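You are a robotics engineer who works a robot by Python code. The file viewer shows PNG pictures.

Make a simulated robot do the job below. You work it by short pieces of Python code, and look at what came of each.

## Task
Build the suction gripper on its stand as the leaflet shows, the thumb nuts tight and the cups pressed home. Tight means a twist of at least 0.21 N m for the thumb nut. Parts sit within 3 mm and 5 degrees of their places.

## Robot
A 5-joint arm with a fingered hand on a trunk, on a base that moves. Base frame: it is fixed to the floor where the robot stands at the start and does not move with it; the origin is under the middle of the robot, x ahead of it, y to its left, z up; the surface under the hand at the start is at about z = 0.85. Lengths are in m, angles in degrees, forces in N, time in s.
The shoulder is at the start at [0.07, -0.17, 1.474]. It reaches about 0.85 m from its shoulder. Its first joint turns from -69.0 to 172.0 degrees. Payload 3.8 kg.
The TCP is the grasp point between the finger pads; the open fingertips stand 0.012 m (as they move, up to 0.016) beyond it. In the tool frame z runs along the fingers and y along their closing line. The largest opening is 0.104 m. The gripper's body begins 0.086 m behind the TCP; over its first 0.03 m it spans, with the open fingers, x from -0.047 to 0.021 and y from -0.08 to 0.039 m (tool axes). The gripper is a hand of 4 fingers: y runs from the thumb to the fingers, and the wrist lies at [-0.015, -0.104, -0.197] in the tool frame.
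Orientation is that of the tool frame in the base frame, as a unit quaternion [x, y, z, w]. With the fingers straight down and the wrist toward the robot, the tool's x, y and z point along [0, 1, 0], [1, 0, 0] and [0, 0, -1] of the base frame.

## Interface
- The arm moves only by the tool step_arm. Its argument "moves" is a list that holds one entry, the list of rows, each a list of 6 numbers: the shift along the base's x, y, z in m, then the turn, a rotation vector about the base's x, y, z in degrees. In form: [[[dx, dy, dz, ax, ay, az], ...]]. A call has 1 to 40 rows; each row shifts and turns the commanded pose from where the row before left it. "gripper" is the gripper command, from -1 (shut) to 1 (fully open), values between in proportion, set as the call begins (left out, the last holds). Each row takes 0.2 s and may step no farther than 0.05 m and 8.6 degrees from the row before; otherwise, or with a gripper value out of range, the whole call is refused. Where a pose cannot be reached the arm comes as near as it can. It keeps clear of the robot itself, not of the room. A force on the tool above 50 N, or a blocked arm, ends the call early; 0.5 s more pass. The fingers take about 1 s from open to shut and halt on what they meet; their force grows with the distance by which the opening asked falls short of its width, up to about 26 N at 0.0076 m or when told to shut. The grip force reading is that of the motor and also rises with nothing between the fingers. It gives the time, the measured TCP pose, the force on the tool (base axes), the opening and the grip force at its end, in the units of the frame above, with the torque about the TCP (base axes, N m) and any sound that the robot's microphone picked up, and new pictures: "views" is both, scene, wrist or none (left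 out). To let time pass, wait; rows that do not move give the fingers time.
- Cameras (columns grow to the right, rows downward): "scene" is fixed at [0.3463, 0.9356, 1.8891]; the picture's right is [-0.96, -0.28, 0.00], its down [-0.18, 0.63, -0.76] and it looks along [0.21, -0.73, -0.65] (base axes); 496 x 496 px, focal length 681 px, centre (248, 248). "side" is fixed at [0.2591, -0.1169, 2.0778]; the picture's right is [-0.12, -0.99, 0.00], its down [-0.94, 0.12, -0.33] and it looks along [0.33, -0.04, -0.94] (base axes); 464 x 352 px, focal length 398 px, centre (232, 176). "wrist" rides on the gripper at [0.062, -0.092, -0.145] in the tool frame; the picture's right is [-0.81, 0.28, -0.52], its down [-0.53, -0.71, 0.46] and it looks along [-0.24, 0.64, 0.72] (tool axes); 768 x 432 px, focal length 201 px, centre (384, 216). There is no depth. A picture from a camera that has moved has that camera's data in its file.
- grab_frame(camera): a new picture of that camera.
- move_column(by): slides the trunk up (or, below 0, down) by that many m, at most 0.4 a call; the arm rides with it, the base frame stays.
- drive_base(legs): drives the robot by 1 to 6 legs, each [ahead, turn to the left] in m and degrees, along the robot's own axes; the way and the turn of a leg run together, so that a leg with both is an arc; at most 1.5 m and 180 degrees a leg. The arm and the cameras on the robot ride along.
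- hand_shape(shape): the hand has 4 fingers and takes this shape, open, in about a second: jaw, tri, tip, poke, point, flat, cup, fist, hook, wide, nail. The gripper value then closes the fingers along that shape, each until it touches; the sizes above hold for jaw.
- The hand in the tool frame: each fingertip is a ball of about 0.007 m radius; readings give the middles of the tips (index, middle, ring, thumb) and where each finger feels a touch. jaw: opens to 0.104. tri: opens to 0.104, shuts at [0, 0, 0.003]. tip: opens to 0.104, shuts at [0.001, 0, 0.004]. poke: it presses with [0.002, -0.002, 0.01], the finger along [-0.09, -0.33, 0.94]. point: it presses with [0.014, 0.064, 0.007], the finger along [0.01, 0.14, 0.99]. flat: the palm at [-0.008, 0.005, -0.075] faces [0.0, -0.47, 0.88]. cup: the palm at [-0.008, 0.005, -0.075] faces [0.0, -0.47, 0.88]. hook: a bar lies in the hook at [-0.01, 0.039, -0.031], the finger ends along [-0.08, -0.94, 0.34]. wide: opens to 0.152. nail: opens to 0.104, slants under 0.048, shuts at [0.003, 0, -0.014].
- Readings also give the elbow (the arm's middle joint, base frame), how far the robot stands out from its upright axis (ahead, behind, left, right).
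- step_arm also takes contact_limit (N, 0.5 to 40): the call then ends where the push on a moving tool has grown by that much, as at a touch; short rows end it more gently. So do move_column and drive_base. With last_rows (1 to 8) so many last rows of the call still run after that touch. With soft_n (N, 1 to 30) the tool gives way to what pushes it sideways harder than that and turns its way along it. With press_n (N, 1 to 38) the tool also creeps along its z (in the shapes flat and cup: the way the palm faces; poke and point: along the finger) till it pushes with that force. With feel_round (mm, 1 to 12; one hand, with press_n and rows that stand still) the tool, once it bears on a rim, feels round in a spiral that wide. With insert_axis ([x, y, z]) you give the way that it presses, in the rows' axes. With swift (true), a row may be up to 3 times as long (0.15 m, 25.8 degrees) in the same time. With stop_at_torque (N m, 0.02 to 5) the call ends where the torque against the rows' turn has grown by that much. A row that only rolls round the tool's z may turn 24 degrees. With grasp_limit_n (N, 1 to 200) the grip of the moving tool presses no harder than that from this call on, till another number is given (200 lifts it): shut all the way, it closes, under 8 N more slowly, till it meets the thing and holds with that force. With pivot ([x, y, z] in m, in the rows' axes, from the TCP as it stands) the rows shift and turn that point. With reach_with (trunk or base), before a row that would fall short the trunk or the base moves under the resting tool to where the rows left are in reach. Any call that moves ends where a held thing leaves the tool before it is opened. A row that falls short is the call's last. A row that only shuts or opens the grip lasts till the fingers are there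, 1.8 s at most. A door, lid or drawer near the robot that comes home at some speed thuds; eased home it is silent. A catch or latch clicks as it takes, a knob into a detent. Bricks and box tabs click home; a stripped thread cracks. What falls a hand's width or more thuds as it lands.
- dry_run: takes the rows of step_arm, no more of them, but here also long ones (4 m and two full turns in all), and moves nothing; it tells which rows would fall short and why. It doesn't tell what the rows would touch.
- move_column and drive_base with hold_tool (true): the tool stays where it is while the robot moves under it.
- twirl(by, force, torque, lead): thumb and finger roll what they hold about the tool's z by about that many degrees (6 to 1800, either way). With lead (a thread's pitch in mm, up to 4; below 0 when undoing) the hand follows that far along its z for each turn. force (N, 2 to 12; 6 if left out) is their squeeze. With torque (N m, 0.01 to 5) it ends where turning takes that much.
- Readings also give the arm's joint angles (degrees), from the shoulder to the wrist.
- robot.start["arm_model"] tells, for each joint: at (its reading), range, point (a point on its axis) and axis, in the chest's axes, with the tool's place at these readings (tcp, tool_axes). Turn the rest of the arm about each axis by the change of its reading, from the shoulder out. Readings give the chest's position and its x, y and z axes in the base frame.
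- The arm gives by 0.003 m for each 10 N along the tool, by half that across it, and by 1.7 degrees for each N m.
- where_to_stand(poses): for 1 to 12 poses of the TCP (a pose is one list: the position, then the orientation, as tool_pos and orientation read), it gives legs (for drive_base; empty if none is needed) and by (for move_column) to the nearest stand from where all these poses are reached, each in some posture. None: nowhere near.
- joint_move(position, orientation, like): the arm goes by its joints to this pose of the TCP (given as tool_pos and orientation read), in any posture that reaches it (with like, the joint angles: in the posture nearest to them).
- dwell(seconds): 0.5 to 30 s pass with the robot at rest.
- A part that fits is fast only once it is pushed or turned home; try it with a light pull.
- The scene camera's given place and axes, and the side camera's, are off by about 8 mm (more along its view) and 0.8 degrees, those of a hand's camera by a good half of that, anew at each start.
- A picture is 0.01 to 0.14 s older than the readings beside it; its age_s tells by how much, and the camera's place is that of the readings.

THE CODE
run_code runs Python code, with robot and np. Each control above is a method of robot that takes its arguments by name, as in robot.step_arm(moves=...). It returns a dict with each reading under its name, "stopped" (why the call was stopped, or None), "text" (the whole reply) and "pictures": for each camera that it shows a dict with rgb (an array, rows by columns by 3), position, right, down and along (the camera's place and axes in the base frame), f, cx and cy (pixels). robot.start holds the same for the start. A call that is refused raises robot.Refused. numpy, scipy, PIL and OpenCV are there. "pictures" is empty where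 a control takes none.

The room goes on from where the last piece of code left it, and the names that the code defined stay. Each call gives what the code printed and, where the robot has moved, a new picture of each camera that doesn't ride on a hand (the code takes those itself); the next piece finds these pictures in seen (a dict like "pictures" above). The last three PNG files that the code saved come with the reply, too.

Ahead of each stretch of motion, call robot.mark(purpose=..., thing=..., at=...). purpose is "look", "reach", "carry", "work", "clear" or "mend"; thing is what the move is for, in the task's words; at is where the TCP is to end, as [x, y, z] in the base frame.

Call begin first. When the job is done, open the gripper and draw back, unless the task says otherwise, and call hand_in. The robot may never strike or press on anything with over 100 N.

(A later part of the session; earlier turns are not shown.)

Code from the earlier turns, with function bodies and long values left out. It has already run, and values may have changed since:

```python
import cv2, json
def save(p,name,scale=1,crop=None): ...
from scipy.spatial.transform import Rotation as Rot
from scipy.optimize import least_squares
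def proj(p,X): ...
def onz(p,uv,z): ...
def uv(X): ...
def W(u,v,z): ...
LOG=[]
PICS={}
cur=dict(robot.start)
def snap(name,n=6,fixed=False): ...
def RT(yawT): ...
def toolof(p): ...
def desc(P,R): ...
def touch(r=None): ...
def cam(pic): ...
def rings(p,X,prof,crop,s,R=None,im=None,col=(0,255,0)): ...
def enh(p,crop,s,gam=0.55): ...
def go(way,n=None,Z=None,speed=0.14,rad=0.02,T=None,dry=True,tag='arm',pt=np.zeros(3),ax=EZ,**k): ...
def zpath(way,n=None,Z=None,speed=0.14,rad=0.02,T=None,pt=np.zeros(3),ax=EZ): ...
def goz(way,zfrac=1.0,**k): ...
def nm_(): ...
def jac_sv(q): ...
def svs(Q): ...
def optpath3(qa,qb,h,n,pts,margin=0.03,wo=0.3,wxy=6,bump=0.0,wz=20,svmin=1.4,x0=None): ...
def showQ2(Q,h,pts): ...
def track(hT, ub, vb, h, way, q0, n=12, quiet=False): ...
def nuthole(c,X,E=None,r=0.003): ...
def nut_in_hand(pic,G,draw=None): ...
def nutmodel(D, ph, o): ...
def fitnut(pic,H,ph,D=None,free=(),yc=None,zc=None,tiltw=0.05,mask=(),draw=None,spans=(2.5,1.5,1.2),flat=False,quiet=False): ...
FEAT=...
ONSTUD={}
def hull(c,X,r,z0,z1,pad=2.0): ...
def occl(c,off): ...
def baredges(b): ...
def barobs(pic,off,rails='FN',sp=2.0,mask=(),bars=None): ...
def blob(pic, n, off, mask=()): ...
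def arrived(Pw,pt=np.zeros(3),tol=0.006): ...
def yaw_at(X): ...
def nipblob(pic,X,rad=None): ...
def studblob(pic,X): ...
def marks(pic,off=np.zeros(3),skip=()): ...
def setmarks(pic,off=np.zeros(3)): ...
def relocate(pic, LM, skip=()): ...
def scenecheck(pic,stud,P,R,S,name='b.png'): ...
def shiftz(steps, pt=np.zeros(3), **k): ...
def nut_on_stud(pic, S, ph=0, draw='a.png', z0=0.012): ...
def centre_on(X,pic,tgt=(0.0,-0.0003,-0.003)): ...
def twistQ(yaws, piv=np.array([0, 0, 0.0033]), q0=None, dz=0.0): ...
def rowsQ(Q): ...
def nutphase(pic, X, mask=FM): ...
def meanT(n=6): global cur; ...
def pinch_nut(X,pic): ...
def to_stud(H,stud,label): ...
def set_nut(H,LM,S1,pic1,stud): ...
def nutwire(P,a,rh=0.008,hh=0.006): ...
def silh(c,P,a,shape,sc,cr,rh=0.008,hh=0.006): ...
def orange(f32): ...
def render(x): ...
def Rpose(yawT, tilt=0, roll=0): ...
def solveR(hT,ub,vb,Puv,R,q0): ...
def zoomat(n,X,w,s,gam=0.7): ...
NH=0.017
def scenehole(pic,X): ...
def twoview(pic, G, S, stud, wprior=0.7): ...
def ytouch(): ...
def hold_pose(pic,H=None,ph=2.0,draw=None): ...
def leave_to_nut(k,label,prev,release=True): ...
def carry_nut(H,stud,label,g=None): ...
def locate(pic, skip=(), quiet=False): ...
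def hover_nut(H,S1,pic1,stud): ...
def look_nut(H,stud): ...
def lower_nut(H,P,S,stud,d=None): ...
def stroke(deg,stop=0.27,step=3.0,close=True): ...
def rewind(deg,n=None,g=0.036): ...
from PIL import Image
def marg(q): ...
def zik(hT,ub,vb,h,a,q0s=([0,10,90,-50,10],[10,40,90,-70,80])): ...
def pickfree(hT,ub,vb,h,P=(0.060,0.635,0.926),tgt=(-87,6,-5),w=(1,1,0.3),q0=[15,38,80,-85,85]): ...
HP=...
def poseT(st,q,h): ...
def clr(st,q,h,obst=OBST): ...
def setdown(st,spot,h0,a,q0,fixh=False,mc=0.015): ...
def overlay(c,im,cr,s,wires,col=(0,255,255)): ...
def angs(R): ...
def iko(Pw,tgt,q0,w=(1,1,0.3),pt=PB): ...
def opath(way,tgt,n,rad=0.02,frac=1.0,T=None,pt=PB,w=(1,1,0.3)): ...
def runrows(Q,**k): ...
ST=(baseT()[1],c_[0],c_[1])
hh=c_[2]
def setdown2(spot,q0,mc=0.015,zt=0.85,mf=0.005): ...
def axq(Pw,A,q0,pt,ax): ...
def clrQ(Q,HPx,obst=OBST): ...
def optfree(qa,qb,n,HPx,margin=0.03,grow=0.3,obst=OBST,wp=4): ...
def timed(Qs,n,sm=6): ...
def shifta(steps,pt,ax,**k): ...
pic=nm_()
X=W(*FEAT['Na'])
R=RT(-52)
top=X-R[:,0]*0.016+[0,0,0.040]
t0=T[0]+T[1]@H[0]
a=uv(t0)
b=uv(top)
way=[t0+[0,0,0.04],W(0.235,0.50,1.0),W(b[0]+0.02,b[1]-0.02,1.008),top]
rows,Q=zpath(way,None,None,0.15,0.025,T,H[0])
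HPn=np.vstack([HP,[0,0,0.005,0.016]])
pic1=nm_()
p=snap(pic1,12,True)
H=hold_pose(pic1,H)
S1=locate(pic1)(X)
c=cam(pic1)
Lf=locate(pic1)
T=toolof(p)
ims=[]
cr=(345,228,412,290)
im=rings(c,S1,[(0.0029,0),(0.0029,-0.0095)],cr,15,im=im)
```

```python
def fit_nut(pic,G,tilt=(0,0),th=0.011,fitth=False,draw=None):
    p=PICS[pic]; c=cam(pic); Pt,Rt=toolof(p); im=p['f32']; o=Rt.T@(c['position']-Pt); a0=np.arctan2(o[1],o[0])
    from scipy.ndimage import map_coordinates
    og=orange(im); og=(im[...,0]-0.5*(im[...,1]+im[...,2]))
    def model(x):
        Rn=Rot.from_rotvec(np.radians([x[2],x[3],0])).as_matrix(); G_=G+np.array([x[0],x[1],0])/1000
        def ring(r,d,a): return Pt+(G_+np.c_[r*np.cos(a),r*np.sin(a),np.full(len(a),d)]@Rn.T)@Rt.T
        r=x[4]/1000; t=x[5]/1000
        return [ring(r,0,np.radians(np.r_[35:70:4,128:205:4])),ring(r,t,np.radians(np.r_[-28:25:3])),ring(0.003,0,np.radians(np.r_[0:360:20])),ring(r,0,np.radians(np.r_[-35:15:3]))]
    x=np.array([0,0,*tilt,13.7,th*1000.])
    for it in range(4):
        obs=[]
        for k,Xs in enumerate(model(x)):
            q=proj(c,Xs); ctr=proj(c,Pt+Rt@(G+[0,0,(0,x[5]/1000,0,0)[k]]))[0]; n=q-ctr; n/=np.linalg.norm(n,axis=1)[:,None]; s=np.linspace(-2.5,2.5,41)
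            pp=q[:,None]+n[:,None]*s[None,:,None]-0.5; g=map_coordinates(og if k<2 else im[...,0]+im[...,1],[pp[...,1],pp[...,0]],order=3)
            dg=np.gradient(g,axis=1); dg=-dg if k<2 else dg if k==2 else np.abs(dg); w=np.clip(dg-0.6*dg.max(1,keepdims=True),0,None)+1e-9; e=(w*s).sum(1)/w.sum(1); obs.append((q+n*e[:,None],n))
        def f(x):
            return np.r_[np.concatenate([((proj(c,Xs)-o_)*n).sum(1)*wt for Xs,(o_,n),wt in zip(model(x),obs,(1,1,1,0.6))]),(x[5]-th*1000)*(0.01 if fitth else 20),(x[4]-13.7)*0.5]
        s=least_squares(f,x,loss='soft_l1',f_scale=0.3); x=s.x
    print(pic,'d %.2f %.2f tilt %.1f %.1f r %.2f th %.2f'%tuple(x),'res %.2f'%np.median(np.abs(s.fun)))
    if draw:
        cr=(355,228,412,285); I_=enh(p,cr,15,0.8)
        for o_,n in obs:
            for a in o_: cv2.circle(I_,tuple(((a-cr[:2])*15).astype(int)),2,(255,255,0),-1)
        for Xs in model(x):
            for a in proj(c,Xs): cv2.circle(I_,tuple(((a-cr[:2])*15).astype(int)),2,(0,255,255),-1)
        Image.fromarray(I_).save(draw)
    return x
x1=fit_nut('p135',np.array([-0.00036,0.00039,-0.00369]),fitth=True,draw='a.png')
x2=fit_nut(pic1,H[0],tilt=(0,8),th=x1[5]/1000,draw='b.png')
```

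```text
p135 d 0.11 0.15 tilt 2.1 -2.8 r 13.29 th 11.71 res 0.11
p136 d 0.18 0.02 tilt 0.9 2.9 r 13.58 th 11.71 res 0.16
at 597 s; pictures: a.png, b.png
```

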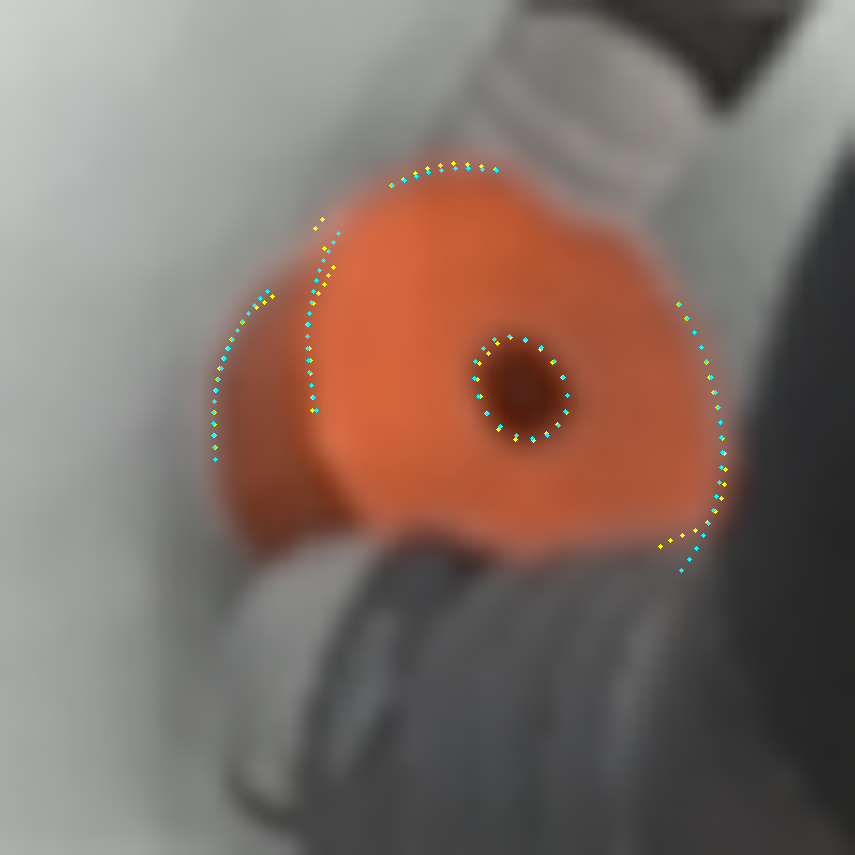

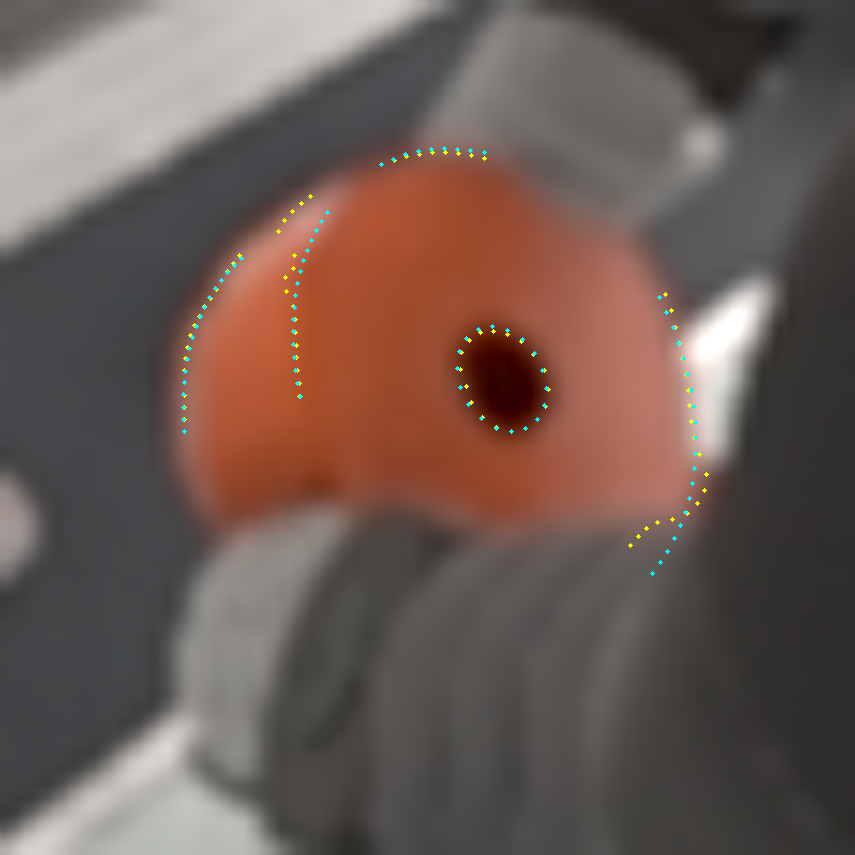

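```python
import io,contextlib
ims=[]
for k,pp in PICS.items():
    if not(k[0]=='p' and k[1:].isdigit() and int(k[1:])>=85): continue
    rd=pp['reading']
    try: w_=rd['gripper_width']; ff=rd['finger_force']
    except Exception: 
        w_=None
    P_,R_=toolof(pp); u_=uv(P_)
    if pp['f32'][262,395,0]-pp['f32'][262,395,2]>35 or pp['f32'][245,386,0]-pp['f32'][245,386,2]>35:
        try:
            with contextlib.redirect_stdout(io.StringIO()): G_=nut_in_hand(k,np.array([0.001,0,-0.003]))
            print(u_.round(3),(G_*1000).round(1),end=' '); fit_nut(k,G_,th=0.0112)
            I_=enh(pp,(360,230,410,280),4,0.8); cv2.putText(I_,k,(2,14),0,0.5,(255,255,255)); ims.append(I_)
        except Exception as e: print(k,'err',e)
while len(ims)%7: ims.append(np.zeros_like(ims[0]))
Image.fromarray(np.vstack([np.hstack(ims[i:i+7]) for i in range(0,len(ims),7)])).save('a.png')
```

```text
[-0.153  0.533  0.871] [ 0.9 -1.3 -3. ] p91 d -0.07 -0.01 tilt 2.2 1.5 r 13.83 th 11.20 res 0.08
[-0.153  0.532  0.871] [ 2.4  0.8 -3. ] p92 d 0.03 -0.00 tilt 3.1 1.5 r 13.82 th 11.20 res 0.07
[0.162 0.671 0.994] [ 1.9  0.4 -3. ] p93 d 0.30 0.04 tilt 2.3 -1.1 r 13.34 th 11.20 res 0.11
[0.178 0.661 0.976] [ 2.5  0.  -3. ] p94 d 0.32 -0.12 tilt 1.8 2.3 r 13.60 th 11.20 res 0.12
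[0.176 0.662 0.967] [ 2.3  0.5 -3. ] p95 d 0.27 -0.11 tilt 2.0 0.4 r 13.67 th 11.20 res 0.10
[0.175 0.662 0.965] [ 3.5  0.6 -3. ] p96 d 0.30 -0.04 tilt 3.2 -0.4 r 13.64 th 11.20 res 0.11
[0.179 0.661 0.964] [ 0.2 -0.6 -3. ] p97 d 0.33 -0.00 tilt 2.8 -0.3 r 13.67 th 11.20 res 0.14
[0.178 0.661 0.964] [ 0.5 -0.2 -3. ] p98 d 0.24 -0.04 tilt 5.5 -15.1 r 13.83 th 11.20 res 0.14
[0.177 0.661 0.964] [ 1.9 -0.7 -3. ] p99 d 0.04 -0.60 tilt -27.8 -15.0 r 13.43 th 11.20 res 0.34
[0.176 0.661 0.964] [ 2.6 -1.  -3. ] p100 d -0.02 -0.31 tilt -20.3 -16.6 r 13.40 th 11.20 res 0.32
[0.177 0.662 0.966] [ 2.9 -3.2 -3. ] p101 d 0.16 -0.02 tilt 5.1 -4.9 r 13.57 th 11.20 res 0.14
[0.177 0.662 0.966] [ 1.8 -1.7 -3. ] p102 d 0.19 -0.12 tilt 2.8 -19.8 r 13.57 th 11.20 res 0.18
[-0.199  0.529  0.871] [-1.3 -0.3 -3. ] p104 d 0.11 -0.04 tilt -1.2 0.6 r 13.88 th 11.20 res 0.16
[0.049 0.664 0.996] [-0.3  0.1 -3. ] p105 d 0.38 0.05 tilt 2.7 -1.1 r 13.58 th 11.20 res 0.11
[0.063 0.66  0.975] [-0.7  0.2 -3. ] p106 d 0.22 -0.09 tilt 3.6 1.8 r 14.05 th 11.20 res 0.15
[0.064 0.66  0.972] [-0.7  0.1 -3. ] p107 d 0.27 -0.09 tilt 1.6 1.5 r 13.95 th 11.20 res 0.15
[-0.246  0.533  0.87 ] [ 0.5  0.4 -3. ] p110 d 0.12 -0.00 tilt 0.8 -1.9 r 13.79 th 11.20 res 0.13
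[0.048 0.666 0.997] [ 0.5  0.3 -3. ] p111 d 0.38 0.08 tilt 2.3 -2.8 r 13.37 th 11.20 res 0.13
[0.064 0.661 0.975] [ 1.   0.2 -3. ] p112 d 0.30 -0.12 tilt 1.2 0.8 r 13.69 th 11.20 res 0.13
[0.062 0.661 0.966] [ 0.9  0.6 -3. ] p113 d 0.30 -0.12 tilt 0.9 0.5 r 13.76 th 11.20 res 0.14
[0.062 0.66  0.959] [ 0.1  3.2 -3. ] p114 d 0.13 -0.17 tilt 2.3 1.1 r 14.28 th 11.20 res 0.10
[0.063 0.662 0.962] [-0.2  0.3 -3. ] p115 d 0.13 -0.12 tilt 2.4 0.5 r 14.00 th 11.20 res 0.11
[0.065 0.66  0.962] [-0.1  2.3 -3. ] p116 d 0.05 -0.65 tilt -22.5 -15.8 r 13.74 th 11.20 res 0.29
[-0.304  0.527  0.87 ] [ 0.6 -0.  -3. ] p118 d 0.17 0.07 tilt 1.1 -1.5 r 13.70 th 11.20 res 0.10
[0.05  0.578 0.996] [ 0.6 -0.1 -3. ] p119 d 0.20 -0.06 tilt 0.5 -1.3 r 13.53 th 11.20 res 0.16
[0.062 0.571 0.974] [ 0.  -0.3 -3. ] p120 d 0.26 -0.08 tilt 2.1 -0.3 r 13.74 th 11.20 res 0.12
[0.063 0.573 0.976] [ 0.3 -0.2 -3. ] p121 d 0.24 -0.07 tilt 1.4 0.3 r 13.68 th 11.20 res 0.10
[0.063 0.573 0.967] [ 0.9 -0.7 -3. ] p122 d 0.25 -0.04 tilt 2.2 -0.7 r 13.79 th 11.20 res 0.13
[0.064 0.572 0.963] [ 0.2 -1.4 -3. ] p123 d 0.07 0.00 tilt 3.0 -0.5 r 13.96 th 11.20 res 0.09
[0.072 0.561 1.098] [ 2.1 -1.5 -3. ] p124 d 1.43 1.63 tilt -10.0 -14.9 r 13.81 th 11.20 res 1.00
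[0.28  0.485 0.865] [-0.7  0.8 -3. ] p134 d 0.12 0.09 tilt 2.2 -2.2 r 13.45 th 11.20 res 0.11
[0.28  0.485 0.865] [-0.7  0.8 -3. ] p135 d 0.11 0.11 tilt 2.4 -2.3 r 13.45 th 11.20 res 0.13
[0.168 0.56  0.994] [ 0.5  0.8 -3. ] p136 d 0.19 -0.04 tilt 1.2 3.3 r 13.76 th 11.20 res 0.18
at 597 s; pictures: a.png
```

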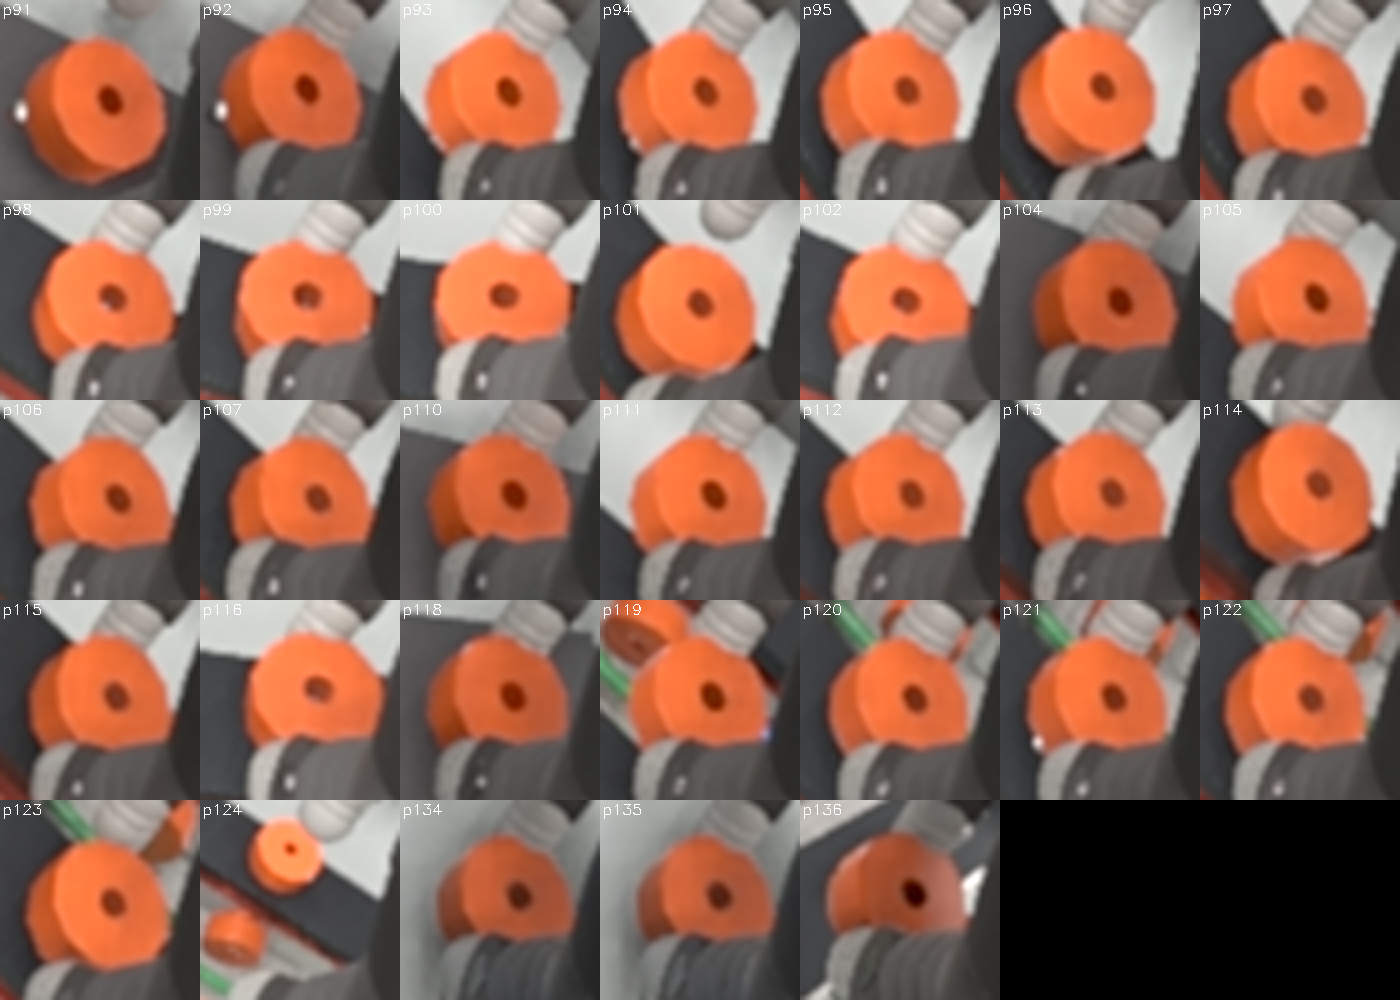

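```python
from scipy.ndimage import map_coordinates
def prof(k,ang):
    pp=PICS[k]; c=cam(k); Pt,Rt=toolof(pp)
    with contextlib.redirect_stdout(io.StringIO()): G_=nut_in_hand(k,np.array([0.001,0,-0.003]))
    s=np.arange(-19,25,0.25)/1000; X=Pt+(G_+s[:,None]*[np.cos(np.radians(ang)),np.sin(np.radians(ang)),0])@Rt.T; q=proj(c,X)-0.5
    return s*1000,np.stack([map_coordinates(pp['f32'][...,i],[q[:,1],q[:,0]],order=3) for i in range(3)],1)
I_=np.full((1000,1400,3),255,np.uint8)
for j,k in enumerate(['p113','p122','p135','p136']):
  for ang,t in ((-12,1),):
    s,g=prof(k,ang)
    for i,colr in enumerate([(255,0,0),(0,160,0),(0,0,255)]):
        cv2.polylines(I_,[np.c_[(s+19)*31,250*(j+1)-g[:,i]].astype(np.int32)],False,colr,t,cv2.LINE_AA)
    cv2.putText(I_,k,(5,250*j+20),0,0.6,(0,0,0))
for x in range(-18,25,2): cv2.line(I_,(int((x+19)*31),0),(int((x+19)*31),999),(200,200,200),1); cv2.putText(I_,str(x),(int((x+19)*31),990),0,0.5,(0,0,0))
Image.fromarray(I_).save('a.png')
X=T[0]; ims=[]
for k in ('sc','sd'):
    q=proj(cam(k),X)[0]; w=22; cr=(int(q[0]-w),int(q[1]-w),int(q[0]+w),int(q[1]+w)); ims.append(enh(p[k],cr,16,0.6))
Image.fromarray(np.hstack(ims)).save('b.png')
cr=(355,228,412,285); im=p['f32'][cr[1]:cr[3],cr[0]:cr[2]]; g=im[...,0]; g=np.clip((g-70)/(170-70),0,1)*255; Image.fromarray(cv2.resize(g.astype(np.uint8),None,fx=15,fy=15,interpolation=cv2.INTER_CUBIC)).save('c.png')
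```

```text
at 597 s; pictures: a.png, b.png, c.png
```

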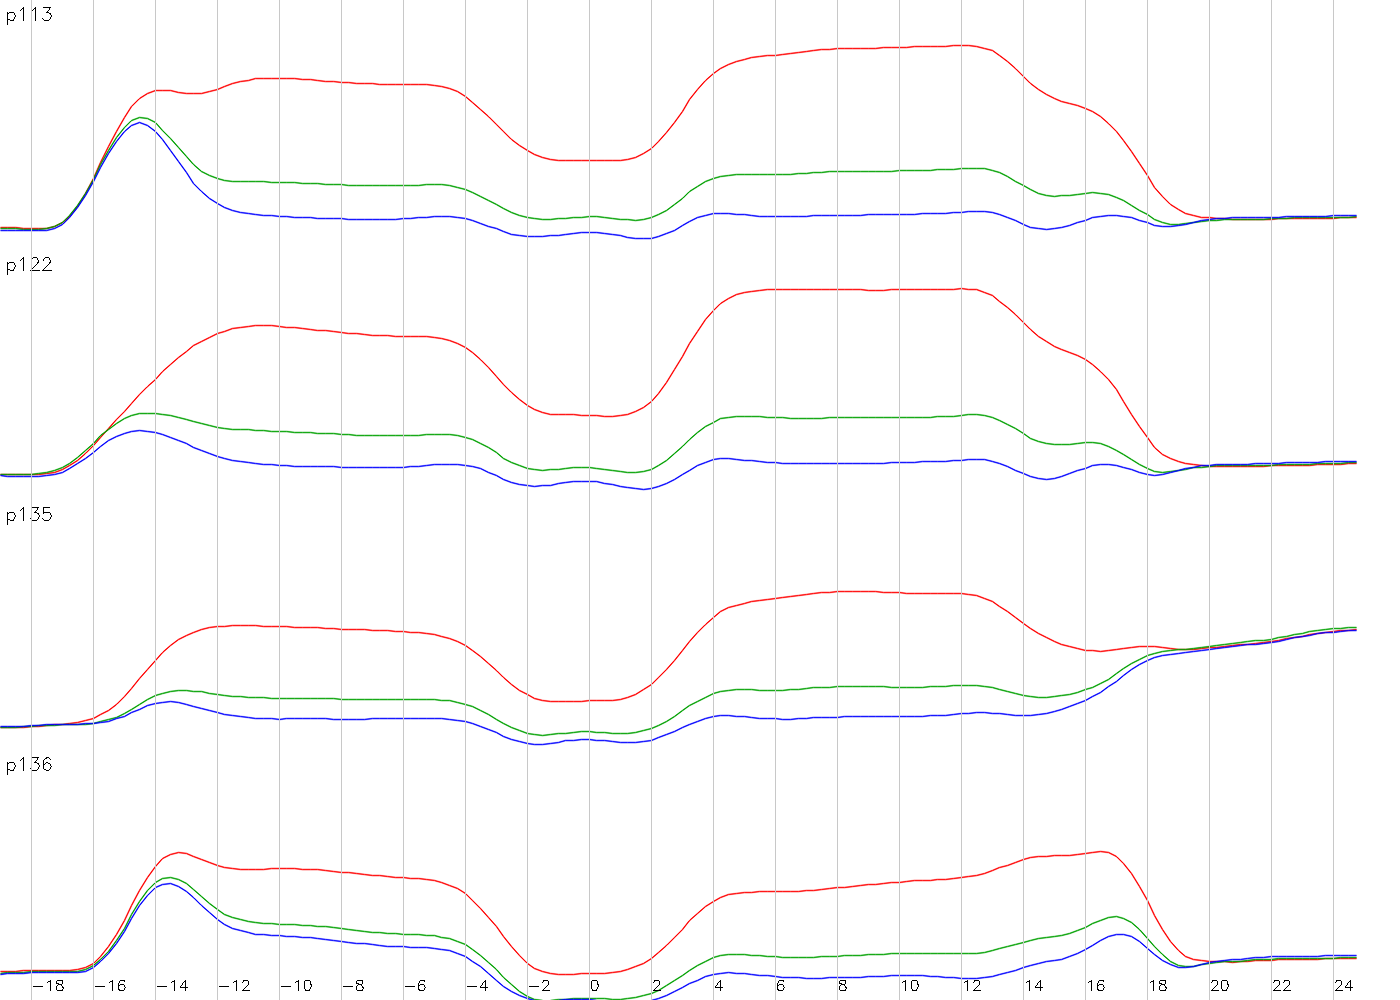

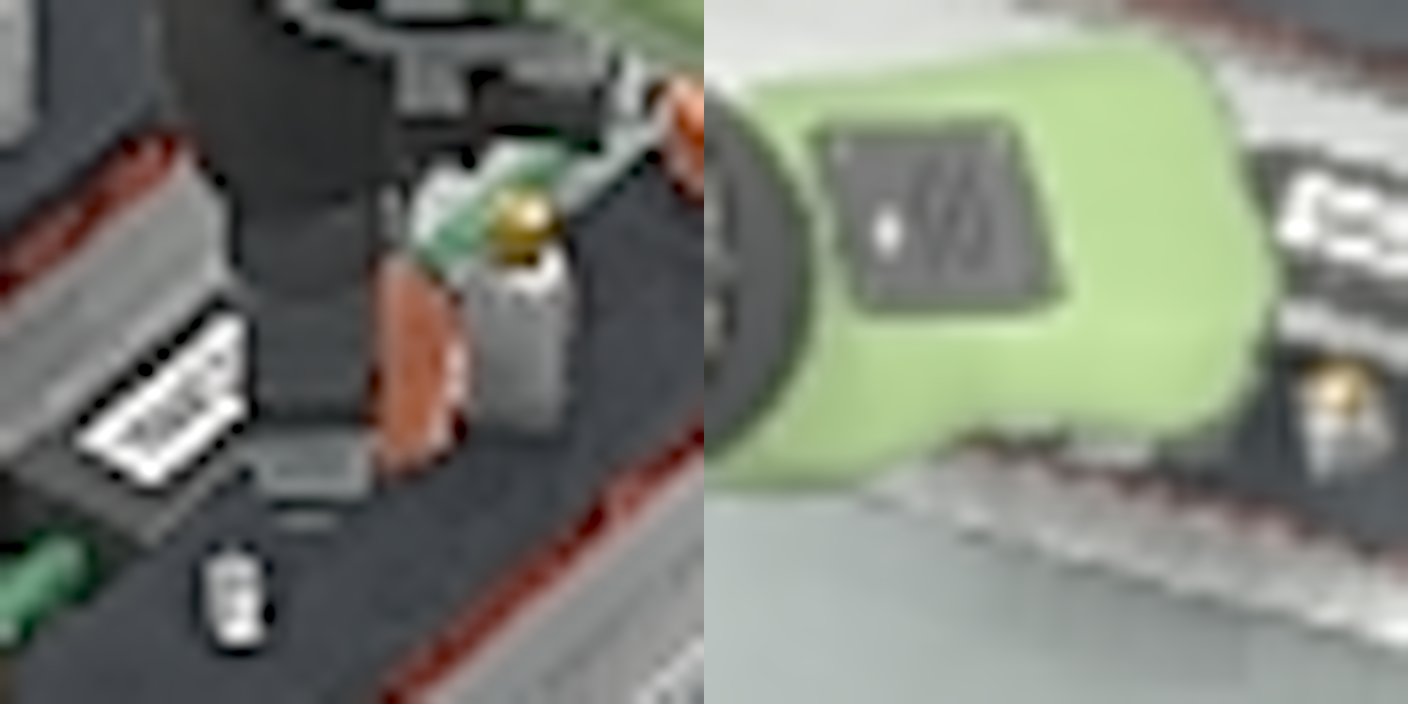

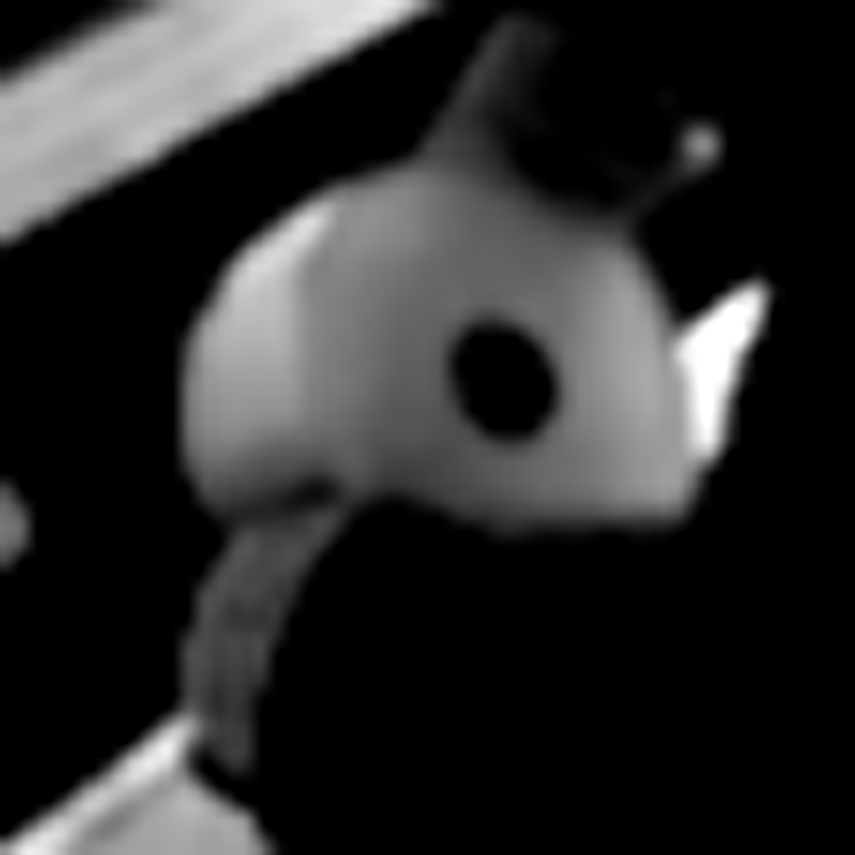

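```python
Ry=lambda a:Rot.from_rotvec([0,np.radians(a),0]).as_matrix()
hub=H[0]+Ry(3.7)[:,2]*NH; print(hub)
goz([S1+[0,0,0.010],S1+[0,0,0.0035]],zfrac=0.7,n=5,rad=0.004,T=toolof(PICS[pic1]),pt=hub,ax=Ry(2.5)[:,2]); touch()
pic=nm_(); p=snap(pic,12,True); S=locate(pic,skip=('Na',))(W(*FEAT['Na'])); H=hold_pose(pic,H); T=toolof(p); hub=H[0]+Ry(3.7)[:,2]*NH
Ph=T[0]+T[1]@hub; print('hub - stud',(uv(Ph-S)*1000).round(2),'in tool',(T[1].T@(Ph-S)*1000).round(2)); fit_nut(pic,H[0],th=0.0112)
scenecheck(pic,'Na',T[0]+T[1]@H[0],T[1]@Ry(3.7),S); save(p,'c.png',1.5)
```

```text
[0.0019 0.0004 0.0133]
arm t=598.2 uvz [0.176  0.5705 0.9747] yawT -47.96 tilt -2.41 -0.18 F [-1.7, 0.1, 0.6] w 0.0207 ff 15.1 q [  3.4  32.2 100.7 -85.5  58.1] chest 1.4205 
   touch [[-0.0003, 0.0128, 0.0038], None, None, [0.002, -0.0126, 0.0029]] {}
  locate {'Fa': [0.0, 0.0]} off [-1.24 -1.11 -0.  ] yaw -0.00
  nut hole in tool [ 0.8   0.17 -3.62] r 2.82 e 0.11
  top in tool [ 0.64  0.4  -3.26]
hub - stud [-0.64 -0.63  1.82] in tool [-0.97  0.06 -1.78]
p137 d 0.08 -0.20 tilt -6.5 3.9 r 13.51 th 11.20 res 0.40
at 598 s; pictures: scene, side, b.png, c.png
```

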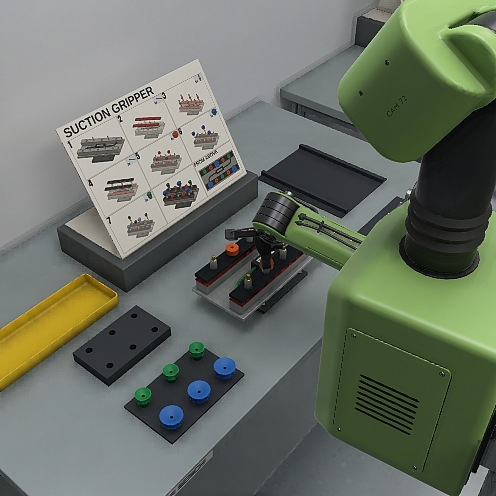

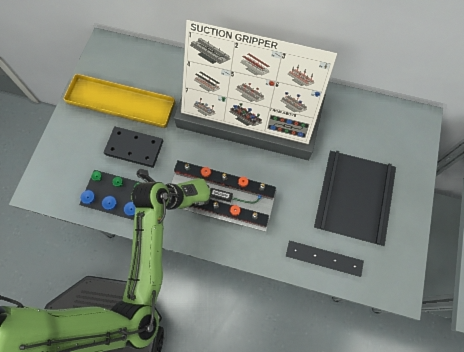

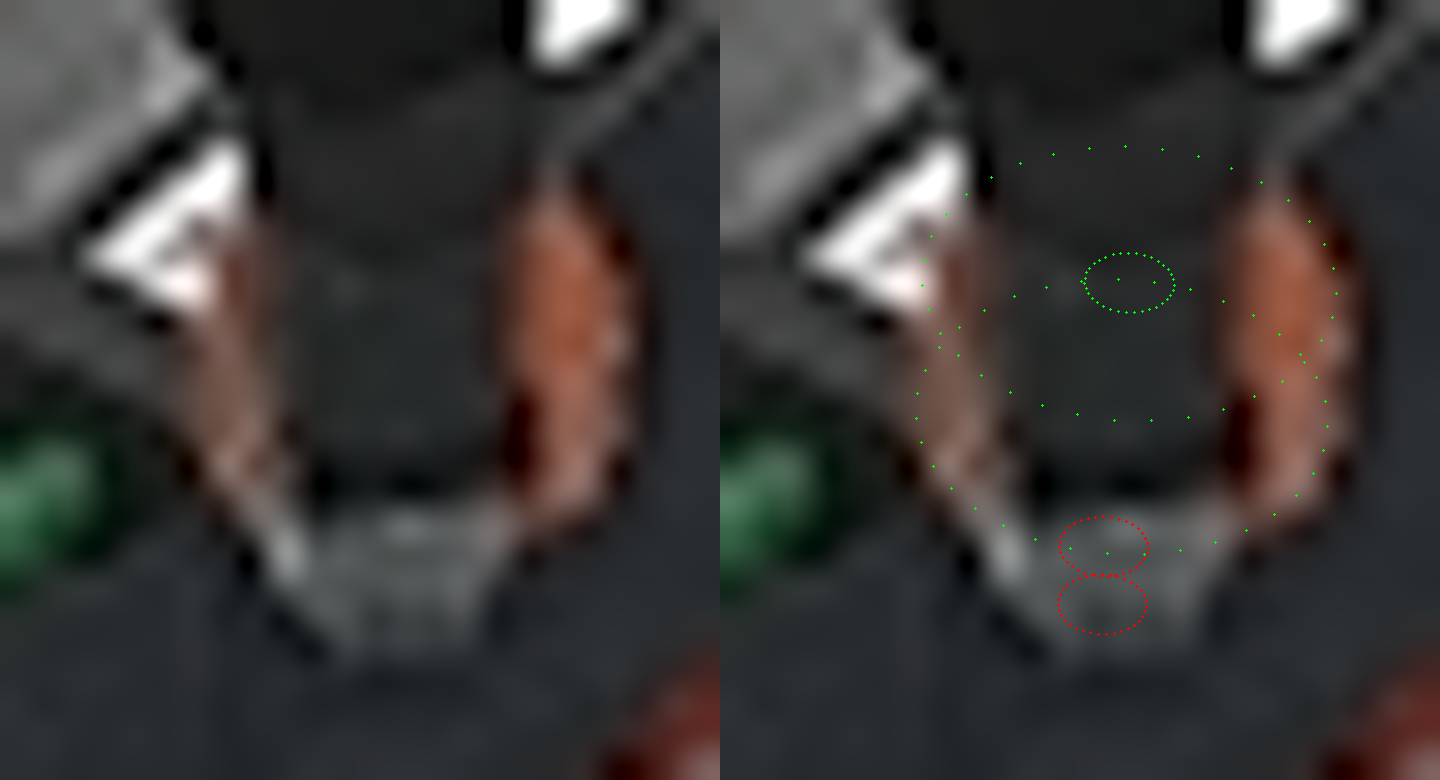

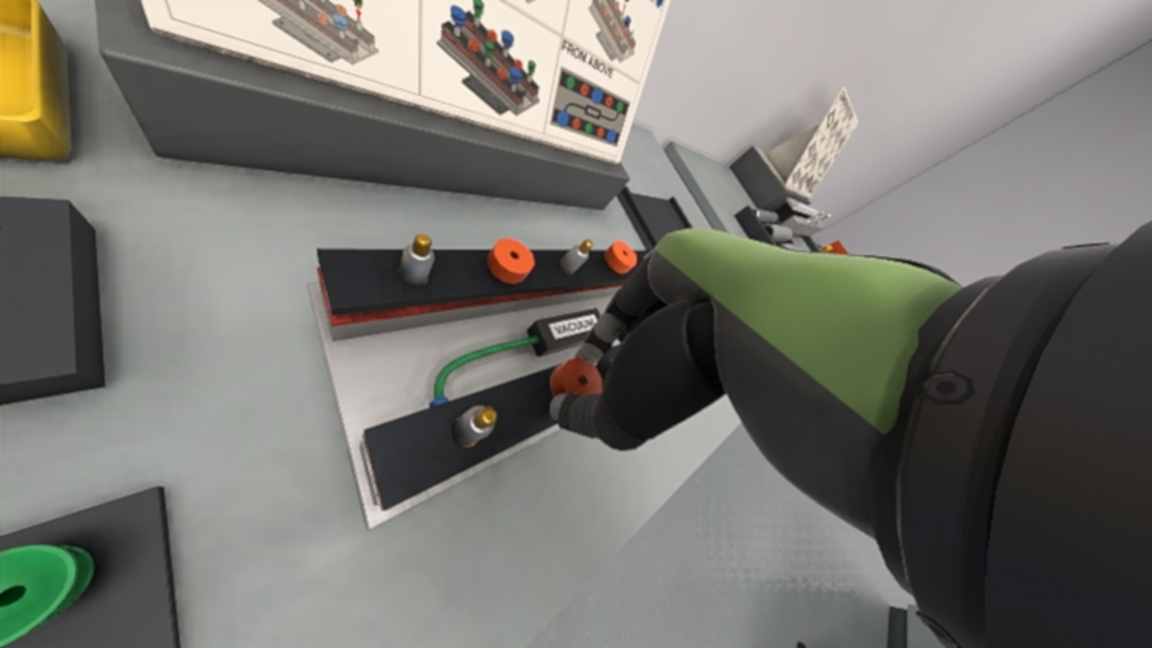

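```python
def marks2(pic,Lf,names):
    c=cam(pic); out={}
    for n in names:
        X0=W(*FEAT[n])
        if n[1] in 'ab':
            X0[2]=ONSTUD[n]; X=Lf(X0)
            for _ in range(3): X,rr,e=nuthole(c,X)
            print('   ',n,'r %.2f e %.2f'%(rr*1000,e),end='')
            if e<0.25 and 0.0022<rr<0.0036: out[n]=(proj(c,X)[0],Lf(X0)[2])
        else:
            X=Lf(X0)-[0,0,0.0035]; q=nipblob(pic,X)
            if q is not None: out[n]=(q,X[2])
    print(); return out
def regis(pic,LM,Lf0,zs=3.0):
    c=cam(pic); ob=marks2(pic,Lf0,list(LM)); P=np.array([LM[n] for n in ob]); O=np.array([ob[n][0] for n in ob]); m_=P.mean(0)
    mk=lambda x,P:(P-m_)@Rot.from_rotvec(x[3:6]*1e-3).as_matrix().T+m_+x[:3]/1000
    s=least_squares(lambda x:np.r_[(proj(c,mk(x,P))-O).ravel()/0.15,x[2]/zs,x[3:6]/1.5],np.zeros(6),loss='soft_l1'); cov=np.linalg.inv(s.jac.T@s.jac)
    print('  regis',dict(zip(ob,(s.fun[:-4]*0.15).reshape(-1,2).round(2).tolist())),'off',uv(s.x[:3]).round(2),'rot',s.x[3:].round(1),'sd',np.sqrt(np.diag(cov))[:3].round(2))
    return lambda X:mk(s.x,X[None])[0]
names=['N0','F0','Fa','F1','Fb']
m1=marks2(pic1,Lf,names); LM={n:onz(cam(pic1),q,z) for n,(q,z) in m1.items()}
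L2=regis(pic,LM,locate(pic,skip=('Na',),quiet=True)); S=L2(S1); print('hub - stud',(uv(Ph-S)*1000).round(2),'in tool',(T[1].T@(Ph-S)*1000).round(2))
cs=cam('sc'); X=W(*FEAT['Na']); q=proj(cs,X-[0,0,0.0045])[0]; yy,xx=np.mgrid[0:496,0:496]+0.5
for k in ('p124','p130',pic1):
    g=PICS[k]['sc']['f32'].mean(-1); w=np.clip(g-np.median(g[np.hypot(xx-q[0],yy-q[1])<6])-15,0,None)*(np.hypot(xx-q[0],(yy-q[1])*0.8)<3.6); print(k,'stud in scene',(np.array([(w*xx).sum(),(w*yy).sum()])/w.sum()-q).round(2))
print('px per mm of tool x',proj(cs,X+T[1][:,0]*0.001)-proj(cs,X),'y',proj(cs,X+T[1][:,1]*0.001)-proj(cs,X),'z',proj(cs,X+[0,0,0.001])-proj(cs,X))
Pn=X+(T[0]+T[1]@(H[0]+Ry(3.7)[:,2]*0.006)-S); qn=proj(cs,Pn)[0]; print(qn, proj(cs,Pn+T[1][:,0]*0.0137),proj(cs,Pn-T[1][:,0]*0.0137))
print(p['sc']['f32'][int(qn[1])-2:int(qn[1])+3,int(qn[0])-10:int(qn[0])+11,0].round(0).astype(int)); print(np.arange(int(qn[0])-10,int(qn[0])+11)+0.5)
```

```text
Fa r 2.81 e 0.05    Fb r 2.55 e 0.10
    Fa r 2.73 e 0.03    Fb r 2.55 e 0.03
  regis {'N0': [-0.01, -0.01], 'F0': [0.0, 0.01], 'Fa': [-0.04, 0.06], 'F1': [0.17, -0.08], 'Fb': [-0.07, 0.01]} off [-1.25  0.21  0.8 ] rot [ 0.1 -0.1 -0.1] sd [0.08 0.12 0.17]
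hub - stud [-0.31 -0.94  2.48] in tool [-1.02 -0.4  -2.43]
p124 stud in scene [0.1  0.72]
p130 stud in scene [0.1  0.66]
p136 stud in scene [-0.    0.57]
px per mm of tool x [[-0.4914  0.0289]] y [[-0.0306 -0.3296]] z [[ 0.0099 -0.3651]]
[266.5533 263.565 ] [[259.7772 263.9631]] [[273.3286 263.1669]]
[[ 19  71 174 191  74  51  33  21  29  22  20  20  20  25  62 102 101  67  22  19  18]
 [ 29  20  22  95  75  46  26  20  21  18  19  21  23  25  63 103 103  73  18  18  18]
 [ 35  34  29  49  80  48  32  18  18  19  19  20  20  26  71  99  95  90  16  19  19]
 [ 34  38  35  53  74  61  32  19  18  20  19  19  22  26  59 101 104  55  15  19  21]
 [  8  18  35  56  73  71  35  18  19  19  19  19  22  28  24  90  98  58  16  20  22]]
[256.5 257.5 258.5 259.5 260.5 261.5 262.5 263.5 264.5 265.5 266.5 267.5 268.5 269.5 270.5 271.5 272.5 273.5 274.5 275.5 276.5]
at 598 s; pictures: none, as the robot has not moved
```

```python
d=(0.45,0.9)
r=shiftz([(d[0],d[1],0.0),(d[0],d[1],-0.8)]+[(d[0],d[1],z) for z in np.linspace(-2.0,-9.5,7)],pt=hub,contact_limit=5); touch(); print(r['stopped'])
def check_na():
    global pic,p,S,H,T
    pic=nm_(); p=snap(pic,12,True); L2=regis(pic,LM,locate(pic,skip=('Na',),quiet=True)); S=L2(S1); H=hold_pose(pic,H); T=toolof(p)
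    P=T[0]+T[1]@H[0]; print('top - stud',(uv(P-S)*1000).round(2),'in tool',(T[1].T@(P-S)*1000).round(2)); nut_on_stud(pic,S)
check_na()
```

```text
shift t=601.1 uvz [0.1776 0.5752 0.9673] yawT -46.32 tilt -2.34 0.04 F [9.2, 2.7, -1.1] w 0.0195 ff 23.6 q [  3.2  31.8  99.8 -83.3  57.1] chest 1.4197 STOP:stopped in row 9: the force on the tool changed by as much as was asked; the commanded pose now lies on the row's line, as far along as the tool got
   touch [[-0.0003, 0.0128, 0.0043], None, None, [0.0014, -0.0122, 0.0033]] {}
stopped in row 9: the force on the tool changed by as much as was asked; the commanded pose now lies on the row's line, as far along as the tool got
    Fa r 2.72 e 0.10    Fb r 2.49 e 0.05
  regis {'N0': [-0.05, 0.05], 'F0': [0.16, -0.04], 'Fa': [-0.08, 0.1], 'F1': [0.09, -0.11], 'Fb': [-0.13, -0.03]} off [-0.08  0.11  1.66] rot [ 0.   0.5 -0.2] sd [0.08 0.15 0.18]
  nut hole in tool [-3.46  0.24 -3.26] r 2.99 e 0.10
  top in tool [-3.54  0.34 -3.1 ]
top - stud [ 0.18 -0.   12.44] in tool [ -0.37  -0.12 -12.43]
  nut top over stud top 12.23, off axis [0. 0.] r 2.99 e 0.10 in tool [-3.65  0.47 -2.89]
at 601 s; pictures: scene, side, a.png
```

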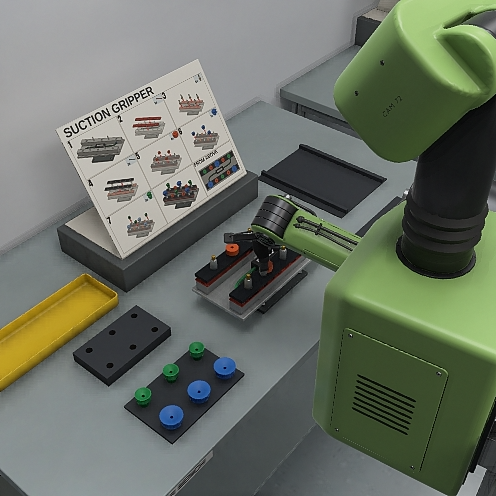

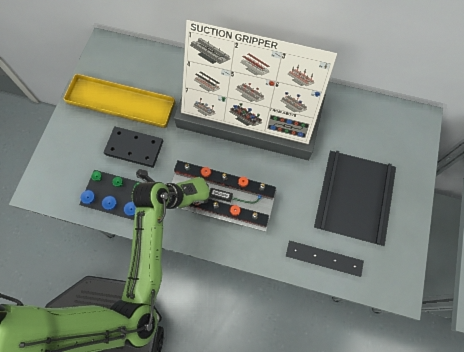

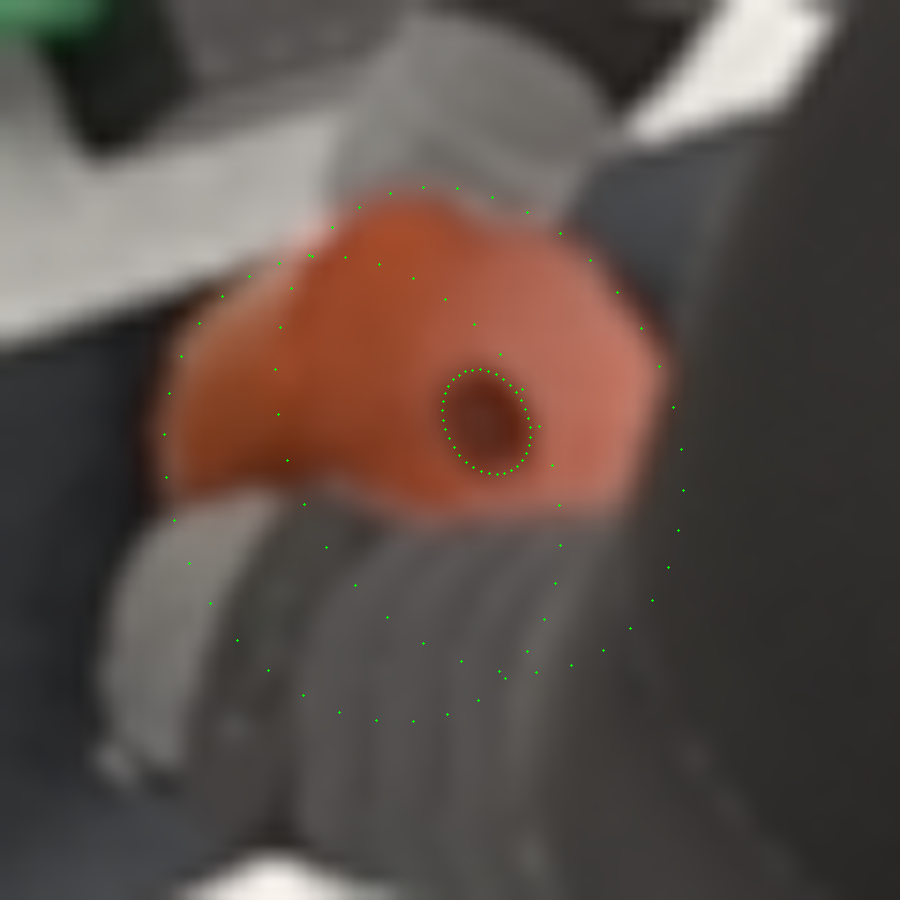

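```python
for r_ in LOG[-4:]:
    r_=r_ if isinstance(r_,dict) else r_[-1]
    print(r_.get('t'),r_.get('chest position'),r_.get('chest axes'),r_.get('robot x, y, heading'),r_.get('ft_force'),r_.get('ft_torque'),r_.get('joint angles'),r_.get('fingertips'))
print(cur['text'])
print(fit_nut(pic,H[0],th=0.0112,draw='a.png'))
scenecheck(pic,'Na',T[0]+T[1]@H[0],RT(0),S)
```

```text
594.2 [0.2577, 0.4666, 1.4205] [[0.9645, -0.264, 0.0], [0.264, 0.9645, 0.0002], [0.0, -0.0002, 1.0]] [0.261, 0.4681, -15.0] [-0.1, 0.6, 0.8] [-0.04, -0.01, 0.01] [-16.1, 21.1, 0.0, 103.4, 0.0, -54.6, 35.3] [[0.0001, 0.0165, 0.0029], [-0.0088, -0.0039, -0.0565], [-0.0252, -0.0065, -0.063], [-0.0006, -0.0175, 0.0024]]
596.7 [0.2577, 0.4664, 1.4205] [[0.9645, -0.264, -0.0001], [0.264, 0.9645, 0.0004], [0.0, -0.0004, 1.0]] [0.261, 0.4681, -15.0] [-0.2, 0.1, -0.4] [0.0, -0.01, 0.0] [3.7, 34.1, 0.0, 103.9, 0.0, -92.8, 67.9] [[0.0001, 0.0165, 0.0029], [-0.0092, -0.0029, -0.0589], [-0.0251, -0.0047, -0.0656], [0.0026, -0.0172, 0.0026]]
598.2 [0.2576, 0.4665, 1.4205] [[0.9645, -0.264, 0.0], [0.264, 0.9645, 0.0003], [0.0, -0.0003, 1.0]] [0.261, 0.4681, -15.0] [-1.7, 0.1, 0.6] [0.02, 0.02, 0.0] [3.4, 32.2, 0.0, 100.7, 0.0, -85.5, 58.1] [[0.0001, 0.0176, 0.004], [-0.0092, -0.0029, -0.0589], [-0.0251, -0.0047, -0.0656], [0.0022, -0.0184, 0.0026]]
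601.1 [0.2593, 0.4673, 1.4197] [[0.9648, -0.2629, -0.001], [0.2629, 0.9648, 0.0], [0.001, -0.0003, 1.0]] [0.2612, 0.4681, -14.9] [9.2, 2.7, -1.1] [0.05, -0.03, 0.04] [3.2, 31.8, 0.0, 99.8, 0.0, -83.3, 57.1] [[0.0009, 0.0156, 0.0037], [-0.0092, -0.0029, -0.0589], [-0.0251, -0.0047, -0.0656], [0.0034, -0.0173, 0.0016]]
t: 601.1
tool_pos: [0.5991, -0.0593, 0.9673]
orientation: [0.983, 0.181, -0.02, 0.004]
ft_force: [9.2, 2.7, -1.1]
ft_torque: [0.05, -0.03, 0.04]
gripper_width: 0.0195
finger_force: 23.6
shape: tip
fingertips: [[0.0009, 0.0156, 0.0037], [-0.0092, -0.0029, -0.0589], [-0.0251, -0.0047, -0.0656], [0.0034, -0.0173, 0.0016]]
touch: [[-0.0003, 0.0128, 0.0043], -, -, [0.0014, -0.0122, 0.0033]]
joint angles: [3.2, 31.8, 0.0, 99.8, 0.0, -83.3, 57.1]
elbow: [0.2797, 0.1014, 1.1343]
joints allow a turn about the tool's z of: [0.0, 0.0]
trunk travel left (down, up): [-0.873, 0.067]
robot x, y, heading: [0.2612, 0.4681, -14.9]
stands out: [0.51, 0.272, 0.309, 0.471]
chest position: [0.2593, 0.4673, 1.4197]
chest axes: [[0.9648, -0.2629, -0.001], [0.2629, 0.9648, 0.0], [0.001, -0.0003, 1.0]]
stopped in row 9: the force on the tool changed by as much as was asked; the commanded pose now lies on the row's line, as far along as the tool got
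p138 d 0.55 -0.04 tilt -5.2 9.4 r 12.82 th 11.20 res 0.60
[ 0.552  -0.0371 -5.188   9.3733 12.8211 11.2022]
at 601 s; pictures: a.png, b.png
```

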